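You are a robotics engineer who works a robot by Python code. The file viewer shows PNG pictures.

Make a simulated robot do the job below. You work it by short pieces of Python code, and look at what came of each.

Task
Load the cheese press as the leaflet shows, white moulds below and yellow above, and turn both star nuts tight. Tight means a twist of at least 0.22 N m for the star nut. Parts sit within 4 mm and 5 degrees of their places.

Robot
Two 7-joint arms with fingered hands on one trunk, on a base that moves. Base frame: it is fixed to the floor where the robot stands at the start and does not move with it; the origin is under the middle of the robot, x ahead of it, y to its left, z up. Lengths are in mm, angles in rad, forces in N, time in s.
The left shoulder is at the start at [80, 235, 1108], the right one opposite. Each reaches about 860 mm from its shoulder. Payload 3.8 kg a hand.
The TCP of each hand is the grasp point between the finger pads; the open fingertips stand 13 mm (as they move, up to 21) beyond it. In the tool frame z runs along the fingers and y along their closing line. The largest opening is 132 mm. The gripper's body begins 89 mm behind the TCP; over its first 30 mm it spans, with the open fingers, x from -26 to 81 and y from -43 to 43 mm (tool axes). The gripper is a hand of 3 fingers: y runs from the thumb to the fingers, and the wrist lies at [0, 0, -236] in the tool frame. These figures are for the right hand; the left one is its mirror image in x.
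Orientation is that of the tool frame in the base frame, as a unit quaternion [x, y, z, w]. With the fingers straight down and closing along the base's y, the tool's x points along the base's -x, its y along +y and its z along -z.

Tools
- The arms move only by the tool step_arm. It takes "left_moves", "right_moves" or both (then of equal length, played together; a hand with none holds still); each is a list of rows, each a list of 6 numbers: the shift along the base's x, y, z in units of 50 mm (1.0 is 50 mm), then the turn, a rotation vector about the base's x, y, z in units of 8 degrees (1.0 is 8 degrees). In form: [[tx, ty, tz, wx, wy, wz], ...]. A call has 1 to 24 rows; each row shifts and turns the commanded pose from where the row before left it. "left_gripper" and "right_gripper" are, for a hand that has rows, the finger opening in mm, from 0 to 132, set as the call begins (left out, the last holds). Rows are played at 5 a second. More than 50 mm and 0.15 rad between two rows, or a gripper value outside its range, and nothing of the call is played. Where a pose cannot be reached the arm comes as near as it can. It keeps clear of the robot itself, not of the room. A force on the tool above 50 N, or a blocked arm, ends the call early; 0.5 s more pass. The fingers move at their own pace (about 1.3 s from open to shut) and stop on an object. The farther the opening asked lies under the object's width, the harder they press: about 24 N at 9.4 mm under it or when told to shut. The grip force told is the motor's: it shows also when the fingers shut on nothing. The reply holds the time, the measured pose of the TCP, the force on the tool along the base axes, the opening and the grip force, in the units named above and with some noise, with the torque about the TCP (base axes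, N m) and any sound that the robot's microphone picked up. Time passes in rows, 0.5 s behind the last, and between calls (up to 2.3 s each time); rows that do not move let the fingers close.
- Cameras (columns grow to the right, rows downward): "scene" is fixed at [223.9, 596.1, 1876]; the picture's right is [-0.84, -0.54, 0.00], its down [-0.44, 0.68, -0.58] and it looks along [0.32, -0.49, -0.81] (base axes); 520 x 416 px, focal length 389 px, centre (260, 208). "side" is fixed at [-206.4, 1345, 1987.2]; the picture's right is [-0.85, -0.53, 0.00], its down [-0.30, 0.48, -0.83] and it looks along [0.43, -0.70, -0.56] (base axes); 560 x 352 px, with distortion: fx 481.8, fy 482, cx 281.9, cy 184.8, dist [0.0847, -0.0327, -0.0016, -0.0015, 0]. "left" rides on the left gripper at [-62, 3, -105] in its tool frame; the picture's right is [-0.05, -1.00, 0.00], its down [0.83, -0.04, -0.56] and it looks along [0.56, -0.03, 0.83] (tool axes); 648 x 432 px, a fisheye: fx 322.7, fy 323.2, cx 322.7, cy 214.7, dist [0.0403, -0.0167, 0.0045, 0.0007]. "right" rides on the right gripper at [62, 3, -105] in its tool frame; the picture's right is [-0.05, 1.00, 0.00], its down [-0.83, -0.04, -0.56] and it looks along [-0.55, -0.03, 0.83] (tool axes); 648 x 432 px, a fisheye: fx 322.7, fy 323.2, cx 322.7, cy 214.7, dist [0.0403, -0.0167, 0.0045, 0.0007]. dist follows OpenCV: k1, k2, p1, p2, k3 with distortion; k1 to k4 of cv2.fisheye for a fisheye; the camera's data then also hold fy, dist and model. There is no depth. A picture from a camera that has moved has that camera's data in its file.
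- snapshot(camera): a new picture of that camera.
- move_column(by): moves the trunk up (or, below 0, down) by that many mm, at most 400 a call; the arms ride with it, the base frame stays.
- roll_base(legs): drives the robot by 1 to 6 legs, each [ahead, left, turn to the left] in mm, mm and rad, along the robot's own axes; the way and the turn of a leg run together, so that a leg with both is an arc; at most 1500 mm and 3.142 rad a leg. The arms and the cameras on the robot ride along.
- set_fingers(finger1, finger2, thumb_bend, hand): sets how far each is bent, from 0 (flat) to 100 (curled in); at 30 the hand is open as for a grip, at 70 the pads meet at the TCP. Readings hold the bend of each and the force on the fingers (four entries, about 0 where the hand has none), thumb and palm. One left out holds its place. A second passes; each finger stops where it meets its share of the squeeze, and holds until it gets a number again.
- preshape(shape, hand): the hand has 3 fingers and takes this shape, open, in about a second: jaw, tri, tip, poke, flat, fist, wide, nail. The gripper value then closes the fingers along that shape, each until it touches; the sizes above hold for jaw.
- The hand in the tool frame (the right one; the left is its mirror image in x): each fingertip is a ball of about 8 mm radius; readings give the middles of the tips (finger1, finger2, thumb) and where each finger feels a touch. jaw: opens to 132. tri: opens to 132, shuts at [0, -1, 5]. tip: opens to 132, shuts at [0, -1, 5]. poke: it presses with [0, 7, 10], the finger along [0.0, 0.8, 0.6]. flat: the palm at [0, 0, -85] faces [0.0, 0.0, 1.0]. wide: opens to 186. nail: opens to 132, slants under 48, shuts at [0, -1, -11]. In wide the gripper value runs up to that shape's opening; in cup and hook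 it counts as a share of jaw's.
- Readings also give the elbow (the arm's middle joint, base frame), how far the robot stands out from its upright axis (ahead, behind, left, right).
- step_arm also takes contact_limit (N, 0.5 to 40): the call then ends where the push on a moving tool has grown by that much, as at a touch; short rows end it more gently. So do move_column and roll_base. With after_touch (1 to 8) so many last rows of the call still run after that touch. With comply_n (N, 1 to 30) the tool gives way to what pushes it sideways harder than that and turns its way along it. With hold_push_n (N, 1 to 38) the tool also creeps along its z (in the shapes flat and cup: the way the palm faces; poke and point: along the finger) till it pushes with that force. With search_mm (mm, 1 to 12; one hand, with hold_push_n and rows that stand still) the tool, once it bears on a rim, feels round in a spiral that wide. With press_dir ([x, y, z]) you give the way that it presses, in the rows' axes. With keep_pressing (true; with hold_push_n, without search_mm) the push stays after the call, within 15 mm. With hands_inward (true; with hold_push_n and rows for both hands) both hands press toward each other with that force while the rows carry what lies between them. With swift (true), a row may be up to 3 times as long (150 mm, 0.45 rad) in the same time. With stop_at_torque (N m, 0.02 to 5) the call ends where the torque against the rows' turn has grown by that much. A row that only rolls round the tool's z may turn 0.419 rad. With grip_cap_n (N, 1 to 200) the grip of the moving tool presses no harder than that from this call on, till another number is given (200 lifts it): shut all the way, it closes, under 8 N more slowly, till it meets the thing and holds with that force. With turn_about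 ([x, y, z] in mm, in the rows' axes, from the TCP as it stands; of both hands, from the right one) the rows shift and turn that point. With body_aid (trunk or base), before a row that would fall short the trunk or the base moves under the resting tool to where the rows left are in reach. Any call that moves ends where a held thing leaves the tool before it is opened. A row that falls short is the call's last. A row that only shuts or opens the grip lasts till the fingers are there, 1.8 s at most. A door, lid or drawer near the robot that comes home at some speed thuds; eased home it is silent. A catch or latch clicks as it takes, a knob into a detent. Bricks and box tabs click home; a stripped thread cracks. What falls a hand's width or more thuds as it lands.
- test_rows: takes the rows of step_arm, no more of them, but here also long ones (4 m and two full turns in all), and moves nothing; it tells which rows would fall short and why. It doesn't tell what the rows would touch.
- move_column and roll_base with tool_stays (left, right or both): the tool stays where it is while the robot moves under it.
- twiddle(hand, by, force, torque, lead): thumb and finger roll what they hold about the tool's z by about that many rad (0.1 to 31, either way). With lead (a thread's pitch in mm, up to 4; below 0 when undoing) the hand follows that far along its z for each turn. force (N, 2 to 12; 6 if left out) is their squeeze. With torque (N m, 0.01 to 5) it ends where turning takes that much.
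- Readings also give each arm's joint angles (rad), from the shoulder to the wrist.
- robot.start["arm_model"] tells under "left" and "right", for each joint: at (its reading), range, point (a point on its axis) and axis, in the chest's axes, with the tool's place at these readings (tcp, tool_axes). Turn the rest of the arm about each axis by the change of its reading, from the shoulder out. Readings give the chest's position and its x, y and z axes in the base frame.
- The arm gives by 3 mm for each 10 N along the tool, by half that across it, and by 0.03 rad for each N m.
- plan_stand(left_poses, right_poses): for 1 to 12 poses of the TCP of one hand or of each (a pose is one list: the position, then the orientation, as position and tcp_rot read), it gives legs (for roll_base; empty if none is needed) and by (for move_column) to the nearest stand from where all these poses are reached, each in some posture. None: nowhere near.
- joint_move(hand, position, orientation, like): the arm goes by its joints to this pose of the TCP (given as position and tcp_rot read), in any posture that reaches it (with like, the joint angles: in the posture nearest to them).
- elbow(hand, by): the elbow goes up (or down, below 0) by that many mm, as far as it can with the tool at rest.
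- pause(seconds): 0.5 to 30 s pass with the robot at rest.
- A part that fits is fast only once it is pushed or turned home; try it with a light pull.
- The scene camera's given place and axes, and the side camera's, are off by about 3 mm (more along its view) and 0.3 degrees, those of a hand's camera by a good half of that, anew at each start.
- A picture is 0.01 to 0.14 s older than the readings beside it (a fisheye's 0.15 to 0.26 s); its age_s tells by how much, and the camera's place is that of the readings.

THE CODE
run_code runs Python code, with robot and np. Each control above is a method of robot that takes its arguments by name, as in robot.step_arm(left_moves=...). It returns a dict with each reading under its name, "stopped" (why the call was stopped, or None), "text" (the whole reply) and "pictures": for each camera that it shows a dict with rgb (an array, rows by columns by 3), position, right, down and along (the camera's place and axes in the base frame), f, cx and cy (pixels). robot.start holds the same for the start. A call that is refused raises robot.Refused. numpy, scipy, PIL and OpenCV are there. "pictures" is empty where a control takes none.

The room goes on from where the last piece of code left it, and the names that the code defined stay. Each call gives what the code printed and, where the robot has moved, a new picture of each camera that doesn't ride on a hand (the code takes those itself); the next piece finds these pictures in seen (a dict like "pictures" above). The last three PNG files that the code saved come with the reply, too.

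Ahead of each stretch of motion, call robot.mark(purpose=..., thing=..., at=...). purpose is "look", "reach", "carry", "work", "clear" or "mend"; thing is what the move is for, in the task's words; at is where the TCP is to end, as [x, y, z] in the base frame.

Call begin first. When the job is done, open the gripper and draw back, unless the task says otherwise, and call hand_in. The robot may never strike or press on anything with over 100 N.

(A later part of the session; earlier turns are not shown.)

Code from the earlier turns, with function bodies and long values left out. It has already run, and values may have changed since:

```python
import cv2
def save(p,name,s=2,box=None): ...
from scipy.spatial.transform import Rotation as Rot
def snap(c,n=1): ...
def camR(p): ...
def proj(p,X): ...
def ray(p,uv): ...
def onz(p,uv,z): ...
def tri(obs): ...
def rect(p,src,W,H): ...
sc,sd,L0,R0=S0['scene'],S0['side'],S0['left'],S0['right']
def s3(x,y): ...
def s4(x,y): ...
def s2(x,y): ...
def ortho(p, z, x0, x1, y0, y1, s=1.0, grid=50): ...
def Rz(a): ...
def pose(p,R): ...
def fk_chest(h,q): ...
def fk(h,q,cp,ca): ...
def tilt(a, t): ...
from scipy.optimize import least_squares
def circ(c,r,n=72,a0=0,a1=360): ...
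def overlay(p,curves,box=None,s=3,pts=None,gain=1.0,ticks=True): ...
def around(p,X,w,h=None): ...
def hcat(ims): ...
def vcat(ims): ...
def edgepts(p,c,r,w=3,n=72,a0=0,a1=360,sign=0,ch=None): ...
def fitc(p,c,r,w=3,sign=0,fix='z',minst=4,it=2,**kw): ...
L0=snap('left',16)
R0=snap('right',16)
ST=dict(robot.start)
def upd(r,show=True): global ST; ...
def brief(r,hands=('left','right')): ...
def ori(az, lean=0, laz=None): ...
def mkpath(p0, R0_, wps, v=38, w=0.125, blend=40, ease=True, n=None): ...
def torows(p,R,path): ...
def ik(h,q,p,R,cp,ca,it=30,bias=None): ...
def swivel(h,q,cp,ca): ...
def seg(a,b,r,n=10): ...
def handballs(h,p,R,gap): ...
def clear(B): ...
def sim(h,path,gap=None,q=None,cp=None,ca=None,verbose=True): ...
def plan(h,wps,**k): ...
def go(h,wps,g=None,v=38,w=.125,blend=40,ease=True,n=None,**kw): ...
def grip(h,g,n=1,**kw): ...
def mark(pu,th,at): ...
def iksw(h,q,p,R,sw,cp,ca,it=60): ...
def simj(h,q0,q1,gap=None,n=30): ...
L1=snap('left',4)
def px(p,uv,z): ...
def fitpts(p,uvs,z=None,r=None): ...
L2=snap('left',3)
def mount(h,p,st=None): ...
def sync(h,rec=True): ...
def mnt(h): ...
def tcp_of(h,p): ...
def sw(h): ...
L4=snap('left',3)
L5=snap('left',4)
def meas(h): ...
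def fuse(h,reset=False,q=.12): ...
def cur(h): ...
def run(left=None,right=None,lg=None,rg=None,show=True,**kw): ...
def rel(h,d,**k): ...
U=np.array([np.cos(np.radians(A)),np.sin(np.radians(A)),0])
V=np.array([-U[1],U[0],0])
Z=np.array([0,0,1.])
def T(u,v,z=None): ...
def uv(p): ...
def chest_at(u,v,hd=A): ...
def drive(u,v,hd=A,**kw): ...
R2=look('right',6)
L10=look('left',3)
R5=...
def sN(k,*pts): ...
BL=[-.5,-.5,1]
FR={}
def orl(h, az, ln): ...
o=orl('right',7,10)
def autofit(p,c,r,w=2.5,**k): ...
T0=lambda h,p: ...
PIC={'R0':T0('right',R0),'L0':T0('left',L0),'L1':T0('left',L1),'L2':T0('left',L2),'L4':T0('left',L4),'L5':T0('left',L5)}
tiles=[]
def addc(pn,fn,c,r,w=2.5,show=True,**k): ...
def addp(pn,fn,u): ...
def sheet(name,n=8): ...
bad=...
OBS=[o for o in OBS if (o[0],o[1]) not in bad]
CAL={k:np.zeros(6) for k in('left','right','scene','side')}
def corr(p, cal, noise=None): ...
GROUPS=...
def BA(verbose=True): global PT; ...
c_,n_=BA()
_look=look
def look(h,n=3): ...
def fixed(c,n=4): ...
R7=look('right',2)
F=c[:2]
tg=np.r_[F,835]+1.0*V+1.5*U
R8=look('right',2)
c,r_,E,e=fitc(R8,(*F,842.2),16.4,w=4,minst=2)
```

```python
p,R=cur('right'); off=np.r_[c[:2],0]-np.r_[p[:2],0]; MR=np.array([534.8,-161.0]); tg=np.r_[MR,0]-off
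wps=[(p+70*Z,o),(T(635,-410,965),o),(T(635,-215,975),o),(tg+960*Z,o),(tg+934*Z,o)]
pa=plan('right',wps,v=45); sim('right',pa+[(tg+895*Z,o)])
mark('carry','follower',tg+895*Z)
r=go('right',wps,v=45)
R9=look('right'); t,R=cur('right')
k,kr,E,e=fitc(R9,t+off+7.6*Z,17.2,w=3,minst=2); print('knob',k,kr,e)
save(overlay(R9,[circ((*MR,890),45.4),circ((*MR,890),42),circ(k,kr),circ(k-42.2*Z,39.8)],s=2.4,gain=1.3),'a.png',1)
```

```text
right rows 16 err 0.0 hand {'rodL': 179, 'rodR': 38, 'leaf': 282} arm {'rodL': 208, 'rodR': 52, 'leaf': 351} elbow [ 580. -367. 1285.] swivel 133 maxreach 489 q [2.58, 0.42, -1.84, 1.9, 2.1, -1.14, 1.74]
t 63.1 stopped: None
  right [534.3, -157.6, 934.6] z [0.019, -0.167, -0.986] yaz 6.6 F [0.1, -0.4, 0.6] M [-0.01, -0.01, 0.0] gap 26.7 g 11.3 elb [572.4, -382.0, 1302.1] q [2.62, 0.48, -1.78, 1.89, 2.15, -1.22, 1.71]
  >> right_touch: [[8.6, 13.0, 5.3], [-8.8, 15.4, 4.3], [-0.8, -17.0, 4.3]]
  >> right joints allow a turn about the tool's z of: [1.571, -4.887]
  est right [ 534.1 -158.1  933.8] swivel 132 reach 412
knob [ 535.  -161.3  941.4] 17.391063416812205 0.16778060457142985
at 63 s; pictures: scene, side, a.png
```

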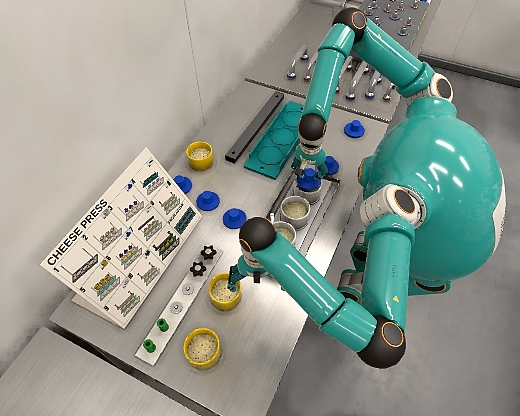

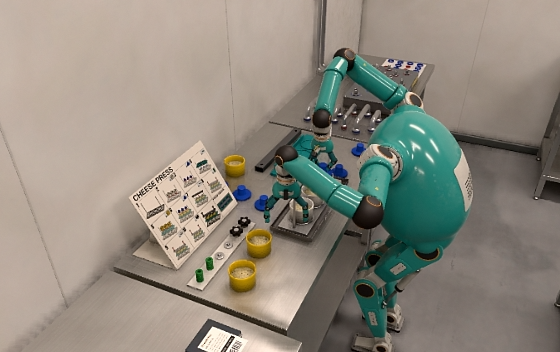

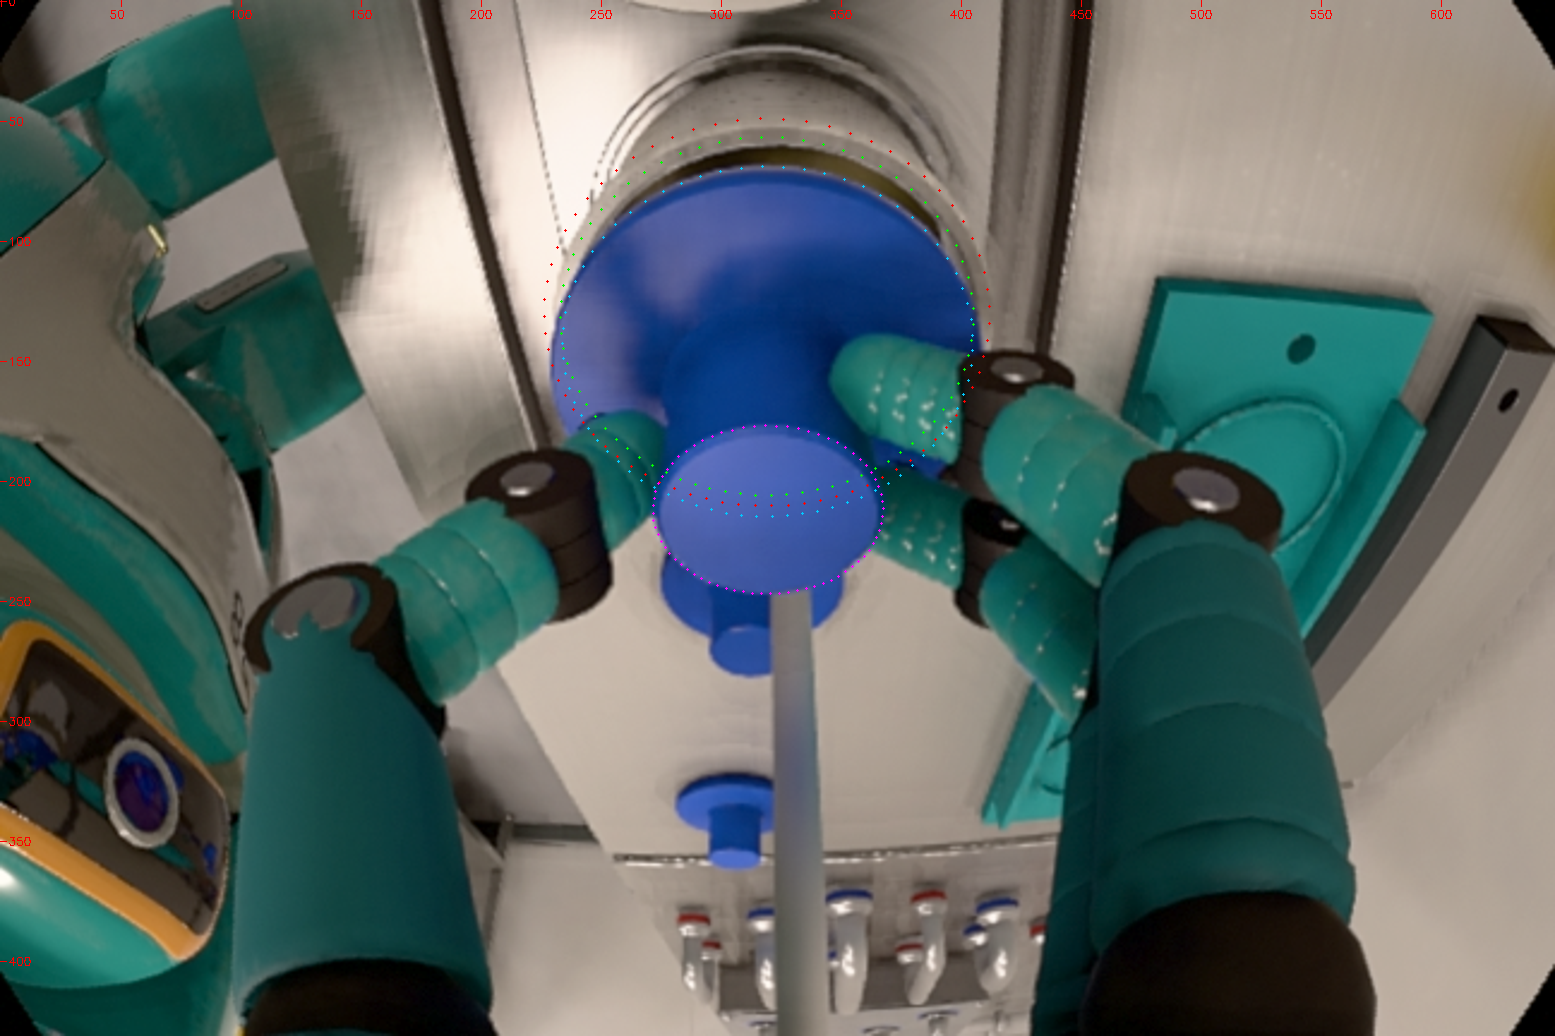

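```python
def arcfit(p,c,r,half=50,w=4,sign=0,ch=None,far=False):
    c=np.array(c,float); az=np.degrees(np.arctan2(*(p['position']-c)[1::-1]))+(180 if far else 0)
    for ww in (w,2):
        E,st=edgepts(p,c,r,w=ww,n=40,a0=az-half,a1=az+half,sign=sign,ch=ch); E=E[st>2]; Q=onz(p,E,c[2])
        o=least_squares(lambda x:np.hypot(Q[:,0]-x[0],Q[:,1]-x[1])-r,c[:2],loss='cauchy',f_scale=.3); c[:2]=o.x
    return c,E,np.median(np.abs(o.fun))
def fol_align(h,Mc,zr,off,ch=None,name='a.png'):
    P_=look(h); t,R=cur(h)
    d,E1,e1=arcfit(P_,t+off-34.6*Z,39.8,60,sign=-1,ch=BL)
    m,E2,e2=arcfit(P_,(*Mc,zr),42,48,w=5,sign=1,ch=ch)
    print('disc',d,round(e1,2),'mould',m,round(e2,2),'corr',(m-d)[:2])
    save(overlay(P_,[circ(d,39.8),circ(m,42),circ(m,45.4)],(200,10,440,170),5,np.vstack([E1,E2]),gain=1.3),name,1)
    return np.r_[(m-d)[:2],0],P_
d,_=fol_align('right',MR+[0,-1.5],890,off,ch=[1,0,0])
```

```text
disc [ 535.  -161.4  899.2] 0.12 mould [ 536.2 -162.7  890. ] 0.25 corr [ 1.2 -1.4]
at 63 s; pictures: a.png
```

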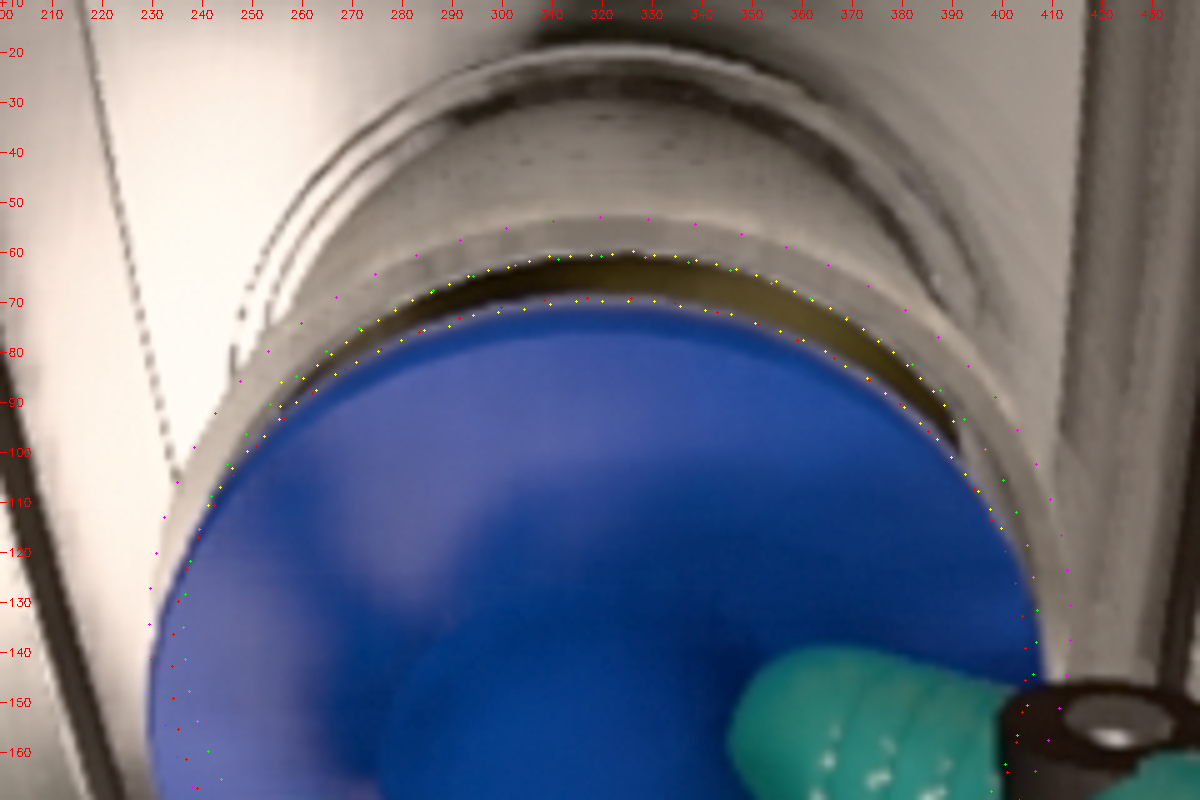

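```python
p,R=cur('right'); MR=np.array([536.2,-162.7])
r=go('right',[(p+d-5*Z,R),(p+d-46*Z,R)],v=6,ease=False,blend=2,contact_limit=2.5)
Rx=look('right'); t,R=cur('right')
save(overlay(Rx,[],(150,30,500,330),s=4,gain=1.3),'a.png',1)
```

```text
t 65.4 stopped: stopped in row 8 (right hand): the force on the tool changed by as much as was asked; the commanded pose now lies on the row's line, as far along as the tool got
  right [535.2, -159.6, 899.5] z [0.019, -0.167, -0.986] yaz 6.6 F [-0.4, 0.2, 0.3] M [-0.01, 0.02, -0.02] gap 26.7 g 12.5 elb [580.4, -369.2, 1286.9] q [2.58, 0.44, -1.83, 1.9, 2.1, -1.15, 1.73]
  >> right_touch: [[7.5, 13.0, 5.1], [-9.1, 15.6, 4.3], [-1.2, -16.9, 4.2]]
  >> right joints allow a turn about the tool's z of: [1.571, -4.887]
  >> stopped in row 8 (right hand): the force on the tool changed by as much as was asked; the commanded pose now lies on the row's line, as far along as the tool got
  est right [ 534.9 -159.3  899.7] swivel 133 reach 409
at 65 s; pictures: scene, side, a.png
```

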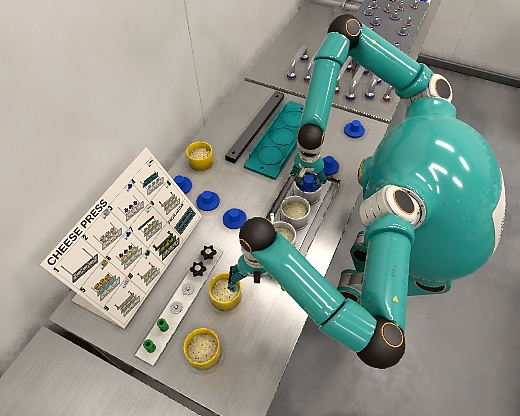

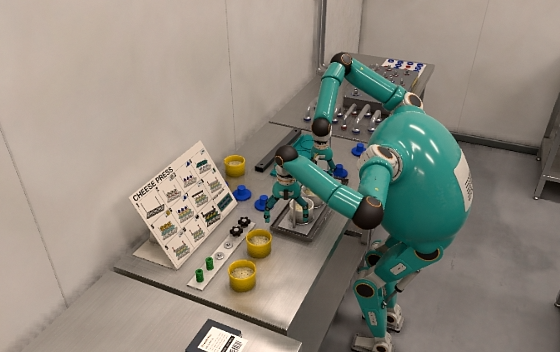

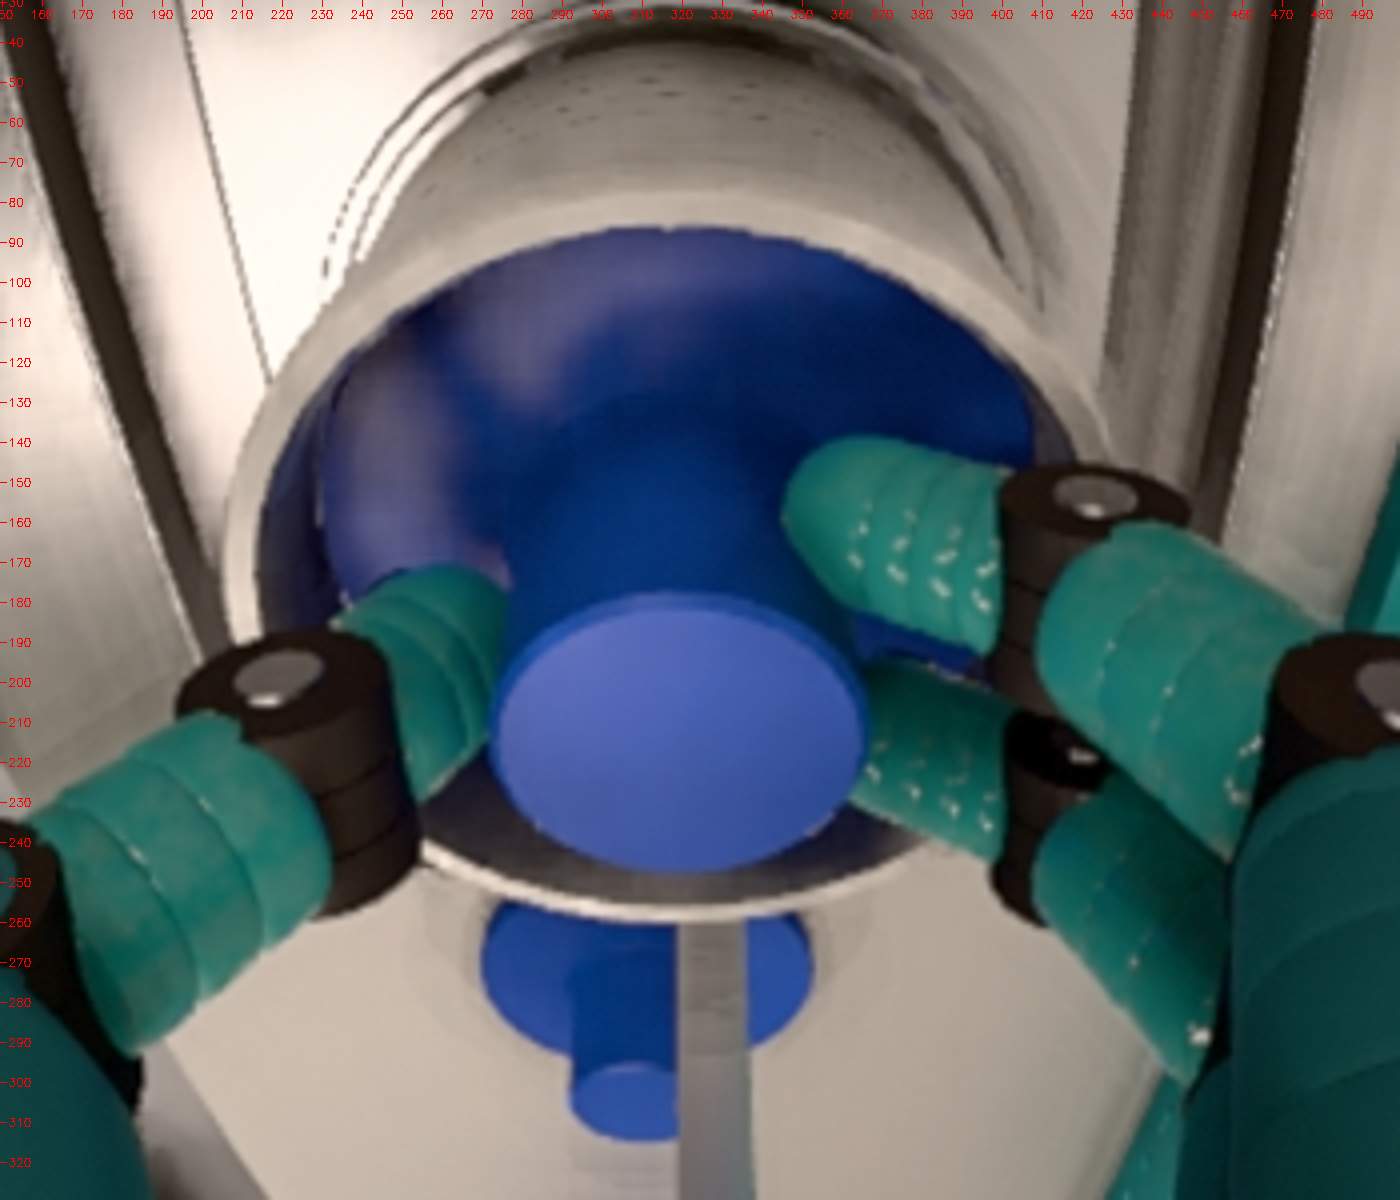

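```python
p,R=cur('right'); F=PT['F3'][:2]; o=orl('right',7,-20); ML=np.array([509.3,56.0]); MM=np.array([521.5,-53.0])
wps=[(p+55*Z,R),(T(635,-215,975),R),(T(640,-420,965),orl('right',7,0)),((*F,915),o),((*F,880),o)]
pa=plan('right',wps,v=45); q=sim('right',pa+[(np.r_[F,836],o)],gap=46)
pb=mkpath(np.r_[F,836],o,[((*F,900),o),(T(660,-470,975),o),(T(660,-150,985),o),((*ML,970),o),((*ML,900),o)],v=45); q2=sim('right',pb,q=q,gap=30)
print(robot.test_rows(right_moves=torows(p,R,[pa[2],pa[5],pa[8],pa[11],pa[-1],(np.r_[F,836],o)]+pb[1::2]+[pb[-1]]))['text'])
```

```text
right rows 18 err 0.0 hand {'rodL': 181, 'rodR': 36, 'leaf': 279} arm {'rodL': 217, 'rodR': 72, 'leaf': 352} elbow [ 307. -793. 1143.] swivel 103 maxreach 488 q [2.35, 2.29, -2.27, 2.39, 1.77, -1.13, 0.44]
right rows 22 err 0.0 hand {'rodL': 25, 'rodR': 100, 'leaf': 218} arm {'rodL': 115, 'rodR': 86, 'leaf': 354} elbow [ 533. -281. 1274.] swivel 143 maxreach 490 q [2.67, 0.13, -1.89, 1.53, 2.3, -0.62, 1.6]
every row is in reach
right fingertips at the last pose, as now bent (base frame): [[526.0, 71.0, 899.0], [531.0, 49.0, 890.0], [487.0, 54.0, 895.0]]
at 65 s; pictures: scene, side
```

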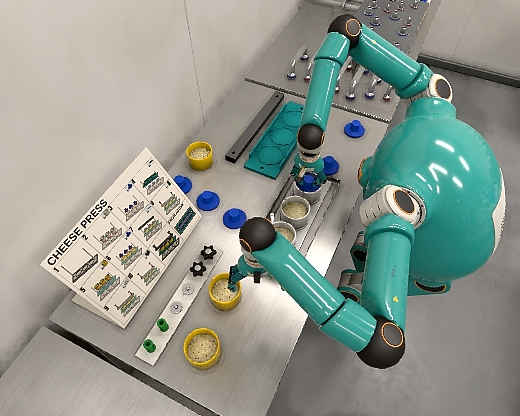

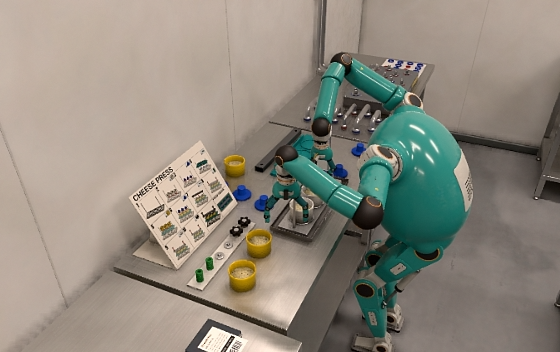

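```python
mark('clear','follower',p+55*Z)
r=grip('right',46)
mark('reach','follower',(*F,836))
p,R=cur('right'); wps[0]=(p+55*Z,R)
r=go('right',wps,v=45)
def knob(h,F,name='a.png',w=4):
    P_=look(h,2)
    # rough place by colour first
    c,r_,E,e=fitc(P_,(*F,842.2),16.6,w=w,minst=2); d,E2,e2=arcfit(P_,(*F,800),39.8,70,w=6,sign=-1,ch=BL)
    print('knob',c,round(r_,1),round(e,2),'disc',d,round(e2,2))
    save(overlay(P_,[circ(c,r_),circ(d,39.8)],s=2,gain=1.3),name,1); return c,d,P_
c,d,R10=knob('right',F)
```

```text
t 66.8 stopped: None
  right [534.7, -159.8, 899.4] z [0.019, -0.167, -0.986] yaz 6.6 F [-1.0, -0.9, 0.9] M [0.02, 0.0, -0.02] gap 45.2 g 0.0 elb [580.4, -369.2, 1286.9] q [2.58, 0.44, -1.83, 1.9, 2.1, -1.15, 1.73]
  >> left_mean force: [-0.1, -0.06, 0.12]
  >> right_mean force: [-0.38, -0.11, 0.52]
  >> right_touch: [[14.1, 38.6, 6.0], -, -]
  >> right joints allow a turn about the tool's z of: [1.571, -4.887]
t 70.6 stopped: None
  right [535.5, -555.0, 878.8] z [-0.041, 0.338, -0.94] yaz 7.2 F [0.2, 0.7, -0.4] M [0.0, -0.04, 0.03] gap 45.7 g 0.0 elb [294.0, -793.7, 1139.6] q [2.37, 2.34, -2.11, 2.42, 1.86, -1.27, 0.47]
  >> right joints allow a turn about the tool's z of: [2.618, -3.491]
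  est right [ 535.9 -555.1  879.3] swivel 97 reach 276
knob [ 536.3 -554.5  842.2] 17.0 0.2 disc [ 536.5 -553.2  800. ] 0.25
at 71 s; pictures: scene, side, a.png
```

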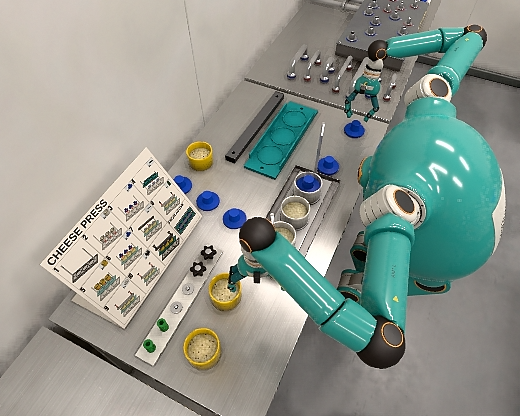

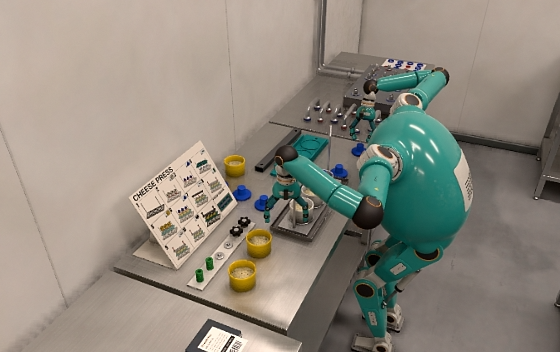

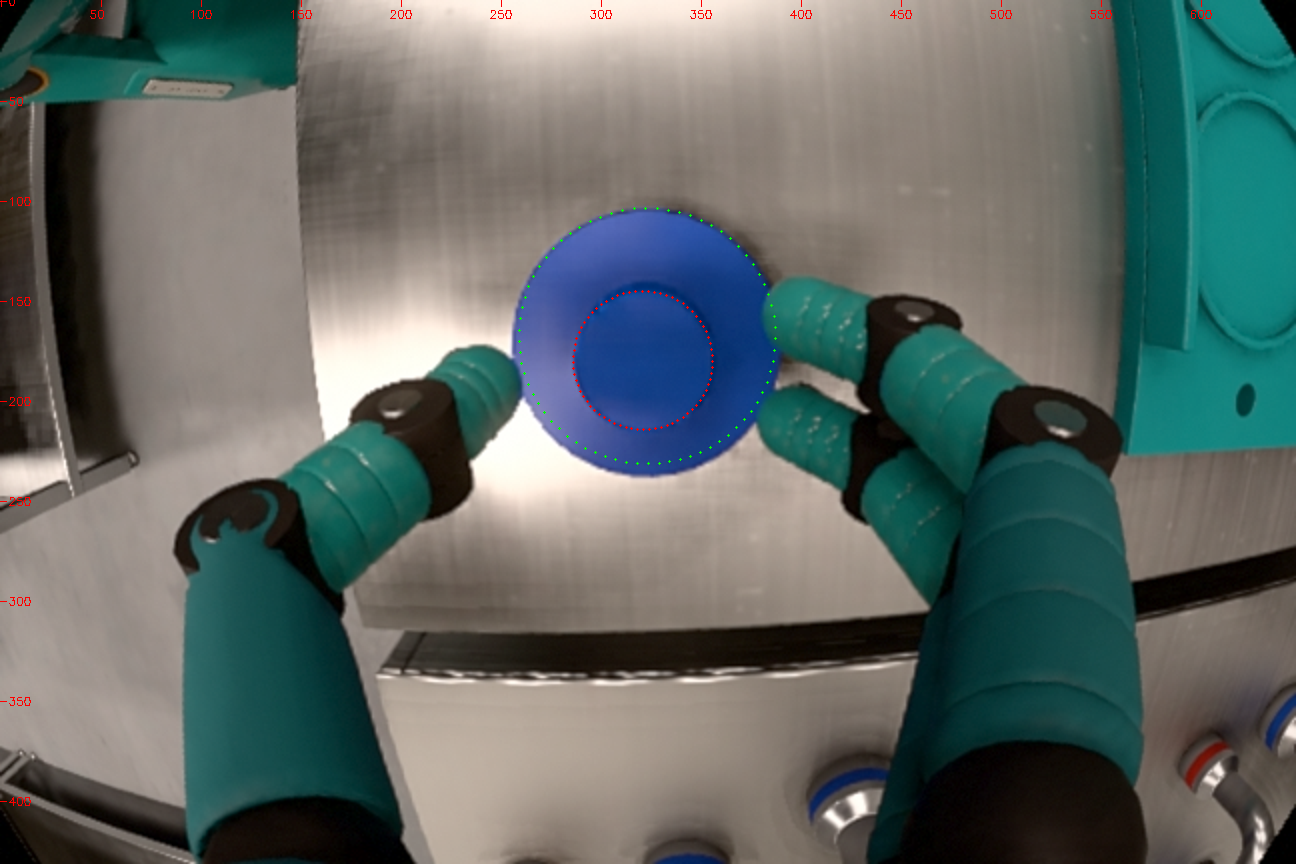

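```python
F=c[:2]; tg=np.r_[F,834]-1.7*V+1.0*U
r=go('right',[(tg,o)],v=18,show=False)
r=grip('right',0,n=2,grip_cap_n=12); fuse('right')
P_=look('right',2); c,r_,E,e=fitc(P_,(*F,842.2),17,w=4,minst=2); p,R=cur('right'); off=np.r_[c[:2]-p[:2],0]; hk=842.2-p[2]; print(c,r_,e,off,hk)
tg=np.r_[ML,0]-off
wps=[(p+65*Z,o),(T(660,-470,975),o),(T(660,-150,985),o),(tg+965*Z,o),(tg+934*Z,o)]
pa=plan('right',wps,v=45); sim('right',pa+[(tg+899*Z,o)])
if 22<ST['right_finger_gap']<34:
    mark('carry','follower',tg+899*Z)
    r=go('right',wps,v=45)
    R11=look('right'); t,R=cur('right')
    k,kr,E,e=fitc(R11,t+off+hk*Z,17.2,w=3,minst=2); print('knob',k,kr,e)
    save(overlay(R11,[circ((*ML,890),45.4),circ((*ML,890),42),circ(k,kr),circ(k-34*Z,39.8)],(170,60,470,330),s=5,gain=1.3),'a.png',1)
```

```text
t 73.2 stopped: None
  right [537.4, -555.7, 833.7] z [-0.042, 0.339, -0.94] yaz 7.1 F [0.2, 0.1, 0.4] M [-0.01, -0.01, -0.03] gap 26.5 g 8.9 elb [315.0, -791.6, 1158.9] q [2.26, 2.26, -2.22, 2.39, 1.78, -1.07, 0.44]
  >> left_mean force: [0.06, 0.09, 0.23]
  >> right_mean force: [-0.09, 0.15, 0.06]
  >> right_touch: [[7.9, 16.4, 4.1], [-8.3, 17.4, 6.3], [0.2, -15.6, 4.6]]
  >> right joints allow a turn about the tool's z of: [2.618, -3.491]
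[ 537.3 -554.8  842.2] 17.078291633716063 0.4344369351718207 [-0.7  1.6  0. ] 8.36871744655025
right rows 22 err 0.0 hand {'rodL': 26, 'rodR': 100, 'leaf': 219} arm {'rodL': 116, 'rodR': 81, 'leaf': 353} elbow [ 542. -286. 1267.] swivel 139 maxreach 491 q [2.62, 0.14, -1.86, 1.53, 2.22, -0.65, 1.64]
t 77.8 stopped: None
  right [510.0, 55.4, 933.5] z [-0.042, 0.337, -0.941] yaz 7.1 F [0.2, -0.1, -0.9] M [-0.02, 0.0, -0.03] gap 25.7 g 12.5 elb [545.5, -296.2, 1273.6] q [2.64, 0.19, -1.78, 1.52, 2.21, -0.75, 1.64]
  >> right_touch: [[8.8, 15.4, 4.4], [-9.4, 16.8, 6.8], [0.7, -14.7, 4.4]]
  >> right joints allow a turn about the tool's z of: [1.745, -4.712]
  est right [510.1  54.7 933.8] swivel 136 reach 491
knob [509.7  55.9 942.2] 17.631336443897176 0.2474430033350501
at 78 s; pictures: scene, side, a.png
```

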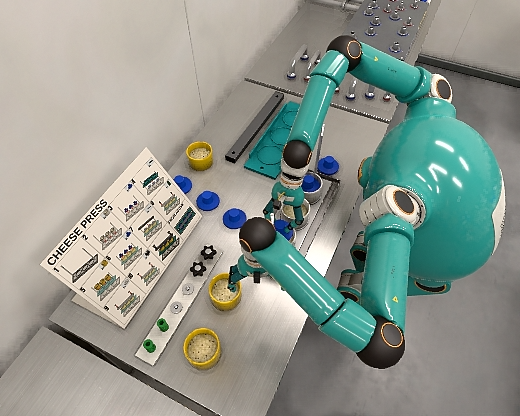

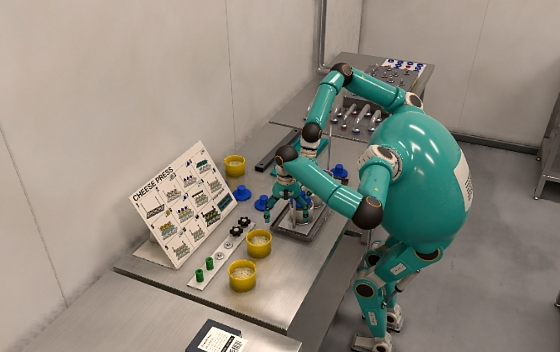

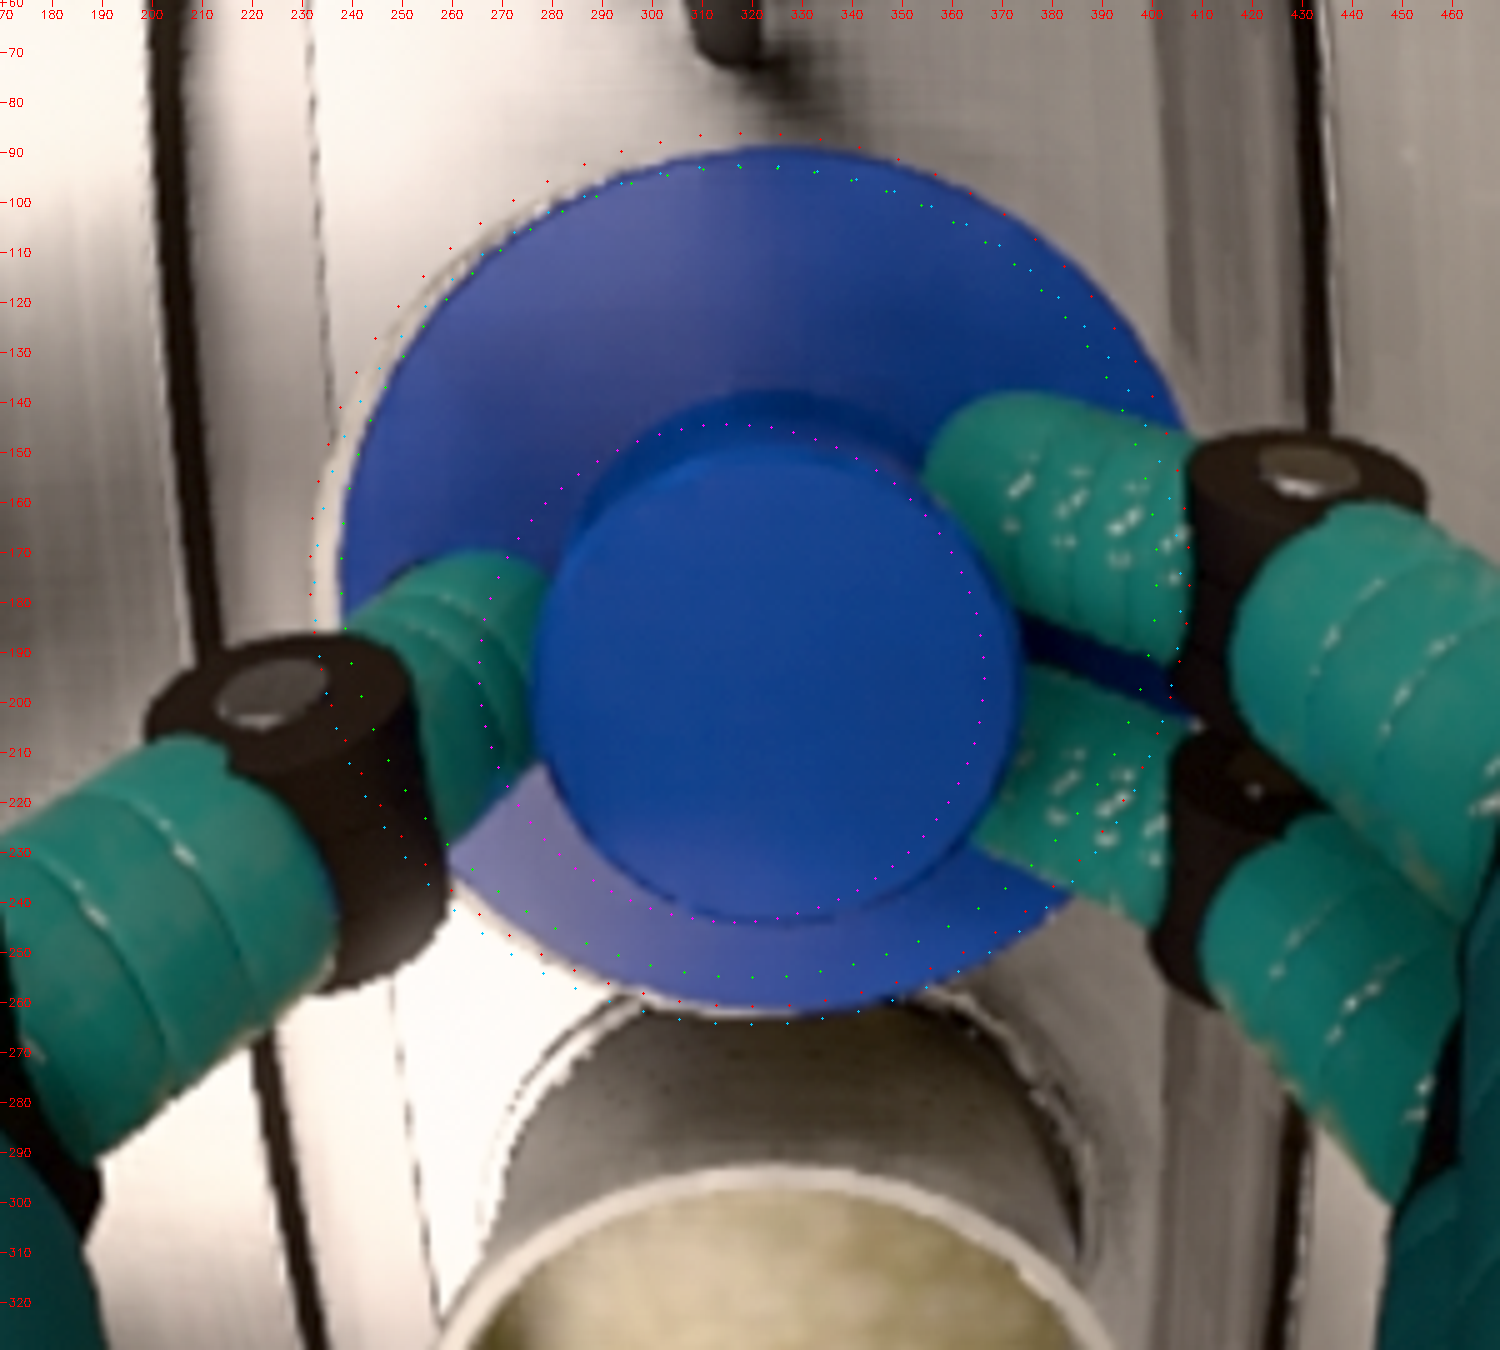

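```python
def z5(*pts,o=(170,60),k=5): return sN(k,*pts)+o
dp=z5((337,590),(365,440),(470,278),(620,175),(780,146),(960,185),(1100,295),(1183,425),(1060,905),(920,985),(780,1010),(620,990),(455,875))
print('disc',fitpts(R11,dp,t[2]+hk-34),fitpts(R11,dp,908,39.8))
mp=z5((313,590),(325,490),(360,390),(430,295),(500,232),(545,205),(520,950),(600,992),(680,1012),(750,1018))
print('rim',fitpts(R11,mp,890),fitpts(R11,mp,890,45.4))
kp=z5((530,690),(560,570),(650,480),(780,448),(900,490),(1000,570),(1027,680),(990,810),(900,895),(770,927),(640,900),(560,810))
print('knob',fitpts(R11,kp,t[2]+hk))
m,E,e=arcfit(R11,(*MM,890),42,60,w=4,sign=0); print('mid',m,e)
xd,_=fitpts(R11,dp,t[2]+hk-34); xm,_=fitpts(R11,mp,890)
save(overlay(R11,[circ((*xd[:2],t[2]+hk-34),xd[2]),circ((*xm[:2],890),xm[2]),circ(m,42)],(210,70,440,340),s=4.5,gain=.8),'a.png',1)
```

```text
disc (array([512.2,  57.5,  39.9]), np.float64(0.5822704389635547)) (array([512.2,  57.6, 908.7]), np.float64(0.5781392181153393))
rim (array([509.4,  54.2,  44.9]), np.float64(0.23861554077622316)) (array([509.3,  54. , 888.2]), np.float64(0.24112784240927))
knob (array([512.9,  55. ,  17.3]), np.float64(0.5906738752394247))
mid [520.7 -53.  890. ] 0.14081332690473758
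at 78 s; pictures: a.png
```

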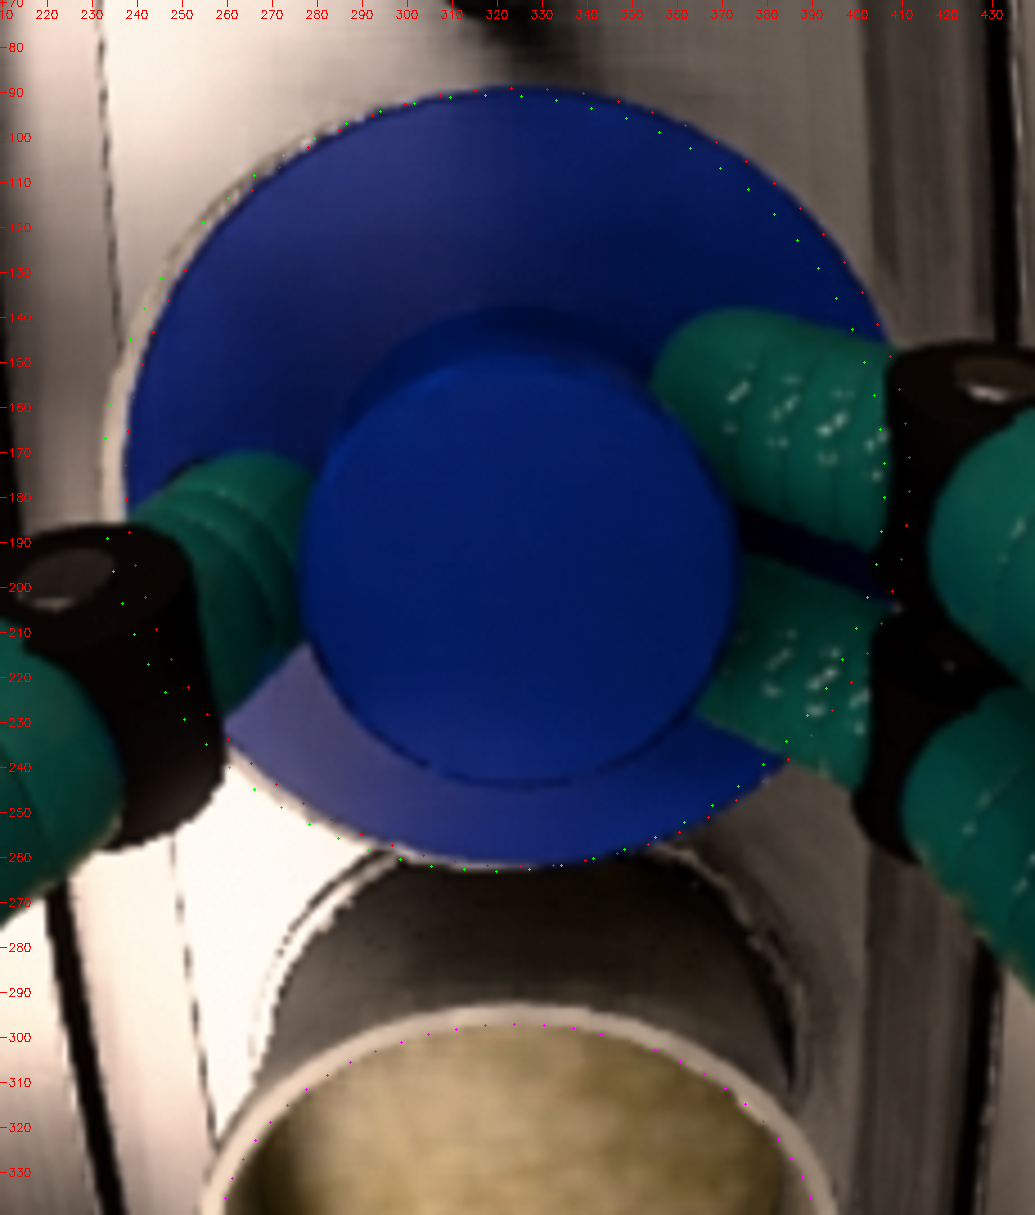

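```python
p,R=cur('right'); d=np.array([-2.7,-3.3,0]); ML=np.array([509.4,54.4]); MM=np.array([520.7,-53.0])
r=go('right',[(p+d-3*Z,R),(p+d-44*Z,R)],v=6,ease=False,blend=1,contact_limit=2.5)
Rx=look('right'); t,R=cur('right')
save(overlay(Rx,[],(150,30,500,330),s=3.5,gain=1.3),'a.png',1)
```

```text
t 80.3 stopped: stopped in row 8 (right hand): the force on the tool changed by as much as was asked; the commanded pose now lies on the row's line, as far along as the tool got
  right [507.6, 52.7, 899.1] z [-0.042, 0.337, -0.941] yaz 7.1 F [0.2, 0.2, 0.1] M [-0.02, 0.02, 0.0] gap 25.6 g 12.1 elb [547.7, -289.1, 1260.2] q [2.6, 0.16, -1.82, 1.55, 2.15, -0.68, 1.69]
  >> right_touch: [[9.1, 15.7, 4.5], [-8.5, 17.3, 5.8], [0.1, -15.1, 3.9]]
  >> right joints allow a turn about the tool's z of: [1.745, -4.887]
  >> stopped in row 8 (right hand): the force on the tool changed by as much as was asked; the commanded pose now lies on the row's line, as far along as the tool got
  est right [508.3  52.5 898.7] swivel 136 reach 485
at 80 s; pictures: scene, side, a.png
```

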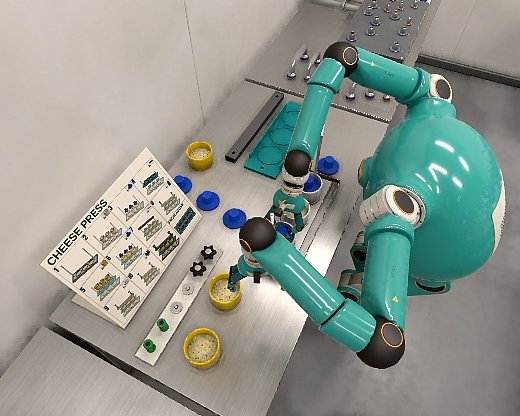

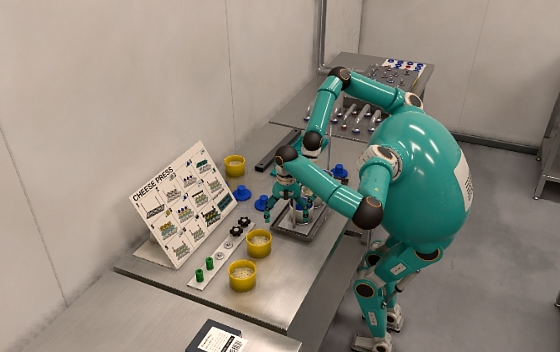

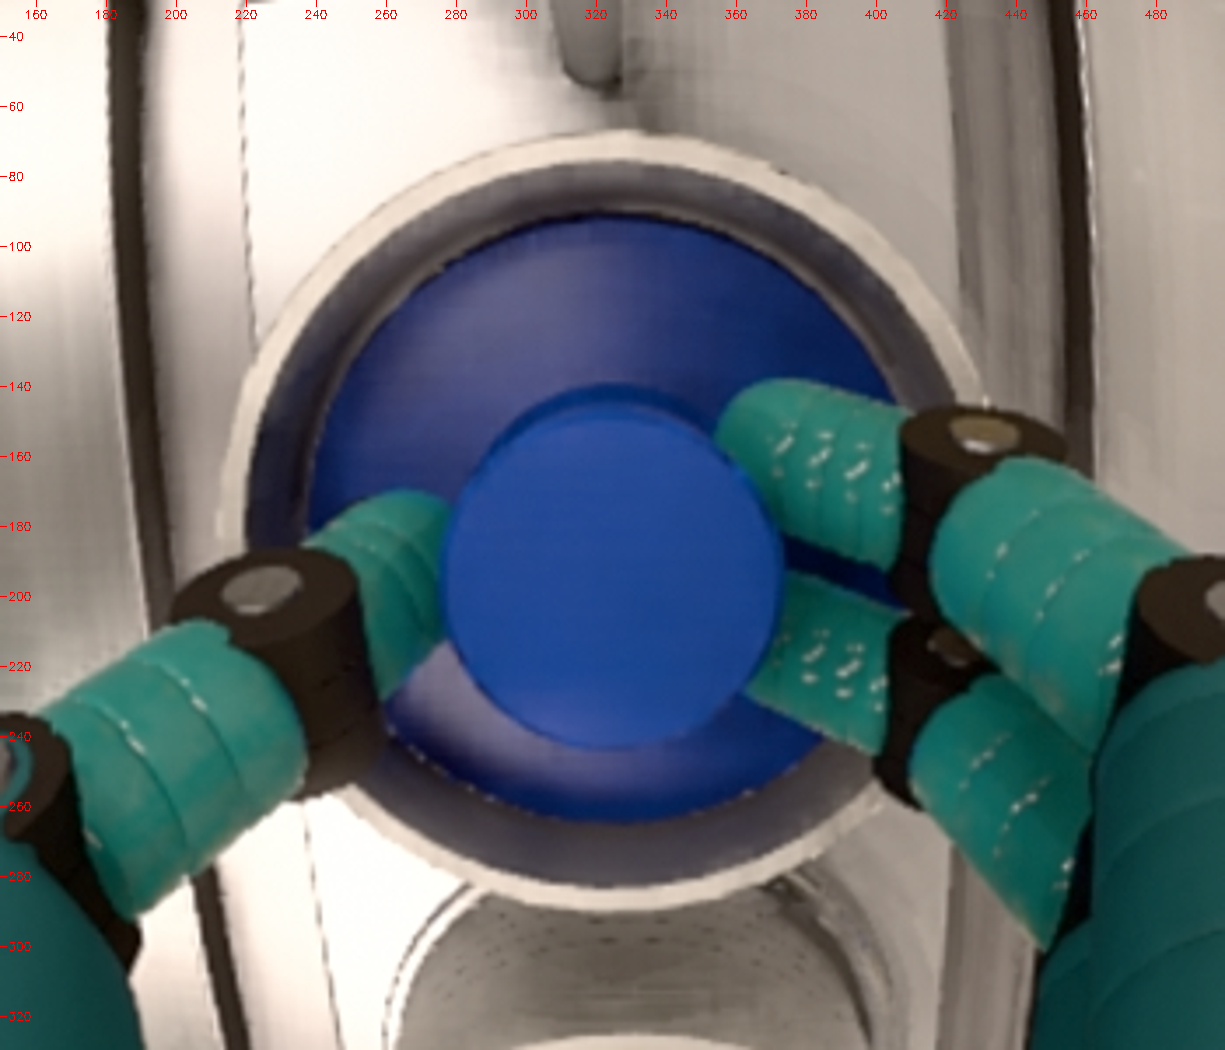

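```python
p,R=cur('right'); F=PT['F1'][:2]; o=ori(-30)
wps=[(p+60*Z-10*V,R),(T(655,-130,985),orl('right',7,-12)),(T(655,-370,970),ori(-15)),(T(540,-415,930),o),((*F,900),o),((*F,878),o)]
pa=plan('right',wps,v=45); q=sim('right',pa+[(np.r_[F,835],o)],gap=42)
o2=ori(-5)
pb=mkpath(np.r_[F,835],o,[((*F,895),o),(T(560,-425,950),o),(T(650,-360,975),o),(T(640,-180,980),o2),((*MM,965),o2),((*MM,900),o2)],v=45); q2=sim('right',pb,q=q,gap=30)
tx=robot.test_rows(right_moves=torows(p,R,pa[1::2]+[(np.r_[F,835],o)]+pb[1::2]+[pb[-1]]))['text']; print(tx)
```

```text
right rows 18 err 0.0 hand {'rodL': 31, 'rodR': 31, 'leaf': 208} arm {'rodL': 128, 'rodR': 60, 'leaf': 336} elbow [ 584. -518. 1301.] swivel 140 maxreach 512 q [2.62, 0.88, -2.31, 2.47, 1.58, -0.69, 2.49]
right rows 16 err 0.0 hand {'rodL': 95, 'rodR': 31, 'leaf': 252} arm {'rodL': 146, 'rodR': 60, 'leaf': 351} elbow [ 541. -308. 1292.] swivel 142 maxreach 498 q [2.69, 0.23, -1.88, 1.66, 2.28, -0.96, 1.83]
every row is in reach
right fingertips at the last pose, as now bent (base frame): [[542.0, -44.0, 894.0], [540.0, -68.0, 894.0], [499.0, -52.0, 895.0]]
at 80 s; pictures: scene, side
```

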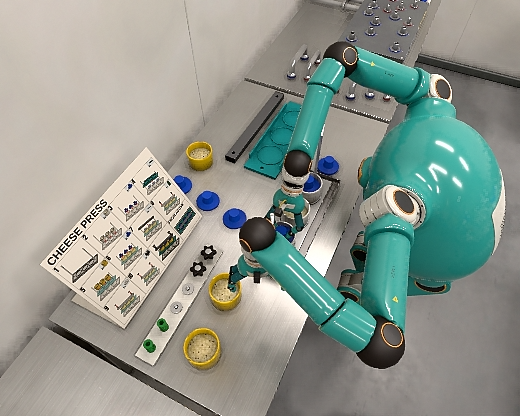

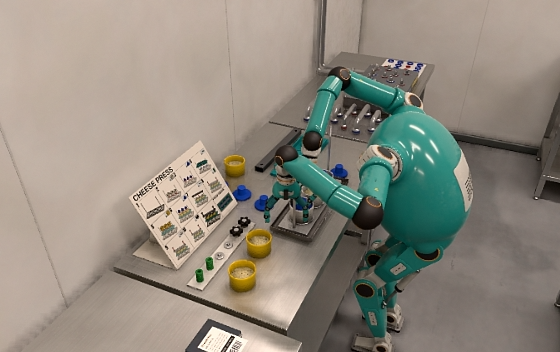

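```python
def handballs(h,p,R,gap):
    sx=1 if h=='right' else -1; B=[]; y=gap/2+8; A_=np.array; y1=y+12-gap*.11; y2=min(47+.2*gap,66)
    for x,sg in[(12,1),(-12,1),(0,-1)]:
        B+=seg(A_([x,sg*y,5.]),A_([x,sg*y1,-17.]),9.5,3)+seg(A_([x,sg*y1,-17.]),A_([x,sg*y2,-50.]),11,4)+seg(A_([x,sg*y2,-50.]),A_([x*1.2,sg*28,-92.]),13,5)
    for z in(-105,-125): B+=[(A_([0,17.,z]),28),(A_([0,-17.,z]),28)]
    B+=seg(A_([0,0,-145.]),A_([0,0,-236.]),38,6)+[(A_([sx*66,3,-112.]),19),(A_([sx*40,0,-115.]),12),(A_([sx*55,0,-135.]),10),(A_([-sx*38,0,-135.]),15)]
    M=R.as_matrix(); return [(p+M@b,r) for b,r in B]
sim('right',pa,gap=42)
mark('clear','follower',p+60*Z)
r=grip('right',40)
mark('reach','follower',(*F,835))
r=go('right',wps,v=45)
c,d,R12=knob('right',F)
```

```text
right rows 17 err 0.0 hand {'rodL': 31, 'rodR': 31, 'leaf': 208} arm {'rodL': 128, 'rodR': 64, 'leaf': 336} elbow [ 561. -546. 1321.] swivel 137 maxreach 512 q [2.71, 0.98, -2.25, 2.48, 1.79, -0.78, 2.34]
t 81.4 stopped: None
  right [508.0, 52.2, 899.2] z [-0.042, 0.339, -0.94] yaz 7.1 F [0.4, 0.3, -0.1] M [-0.01, -0.04, -0.01] gap 38.7 g 0.1 elb [547.7, -289.1, 1260.2] q [2.6, 0.16, -1.82, 1.55, 2.15, -0.68, 1.69]
  >> left_mean force: [-0.13, 0.12, 0.18]
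  >> right_mean force: [0.04, 0.38, 0.16]
  >> right joints allow a turn about the tool's z of: [1.745, -4.887]
t 85.3 stopped: None
  right [536.4, -333.6, 877.7] z [0.0, 0.0, -1.0] yaz -29.8 F [0.1, 0.3, -0.2] M [0.01, 0.03, 0.0] gap 39.0 g 0.0 elb [579.3, -573.9, 1291.0] q [2.58, 1.06, -2.09, 2.49, 1.73, -0.92, 2.38]
  >> right joints allow a turn about the tool's z of: [0.873, -5.411]
  est right [ 536.9 -332.9  877.8] swivel 128 reach 254
knob [ 538.  -332.4  842.2] 16.4 0.07 disc [ 538.2 -331.8  800. ] 0.19
at 85 s; pictures: scene, side, a.png
```

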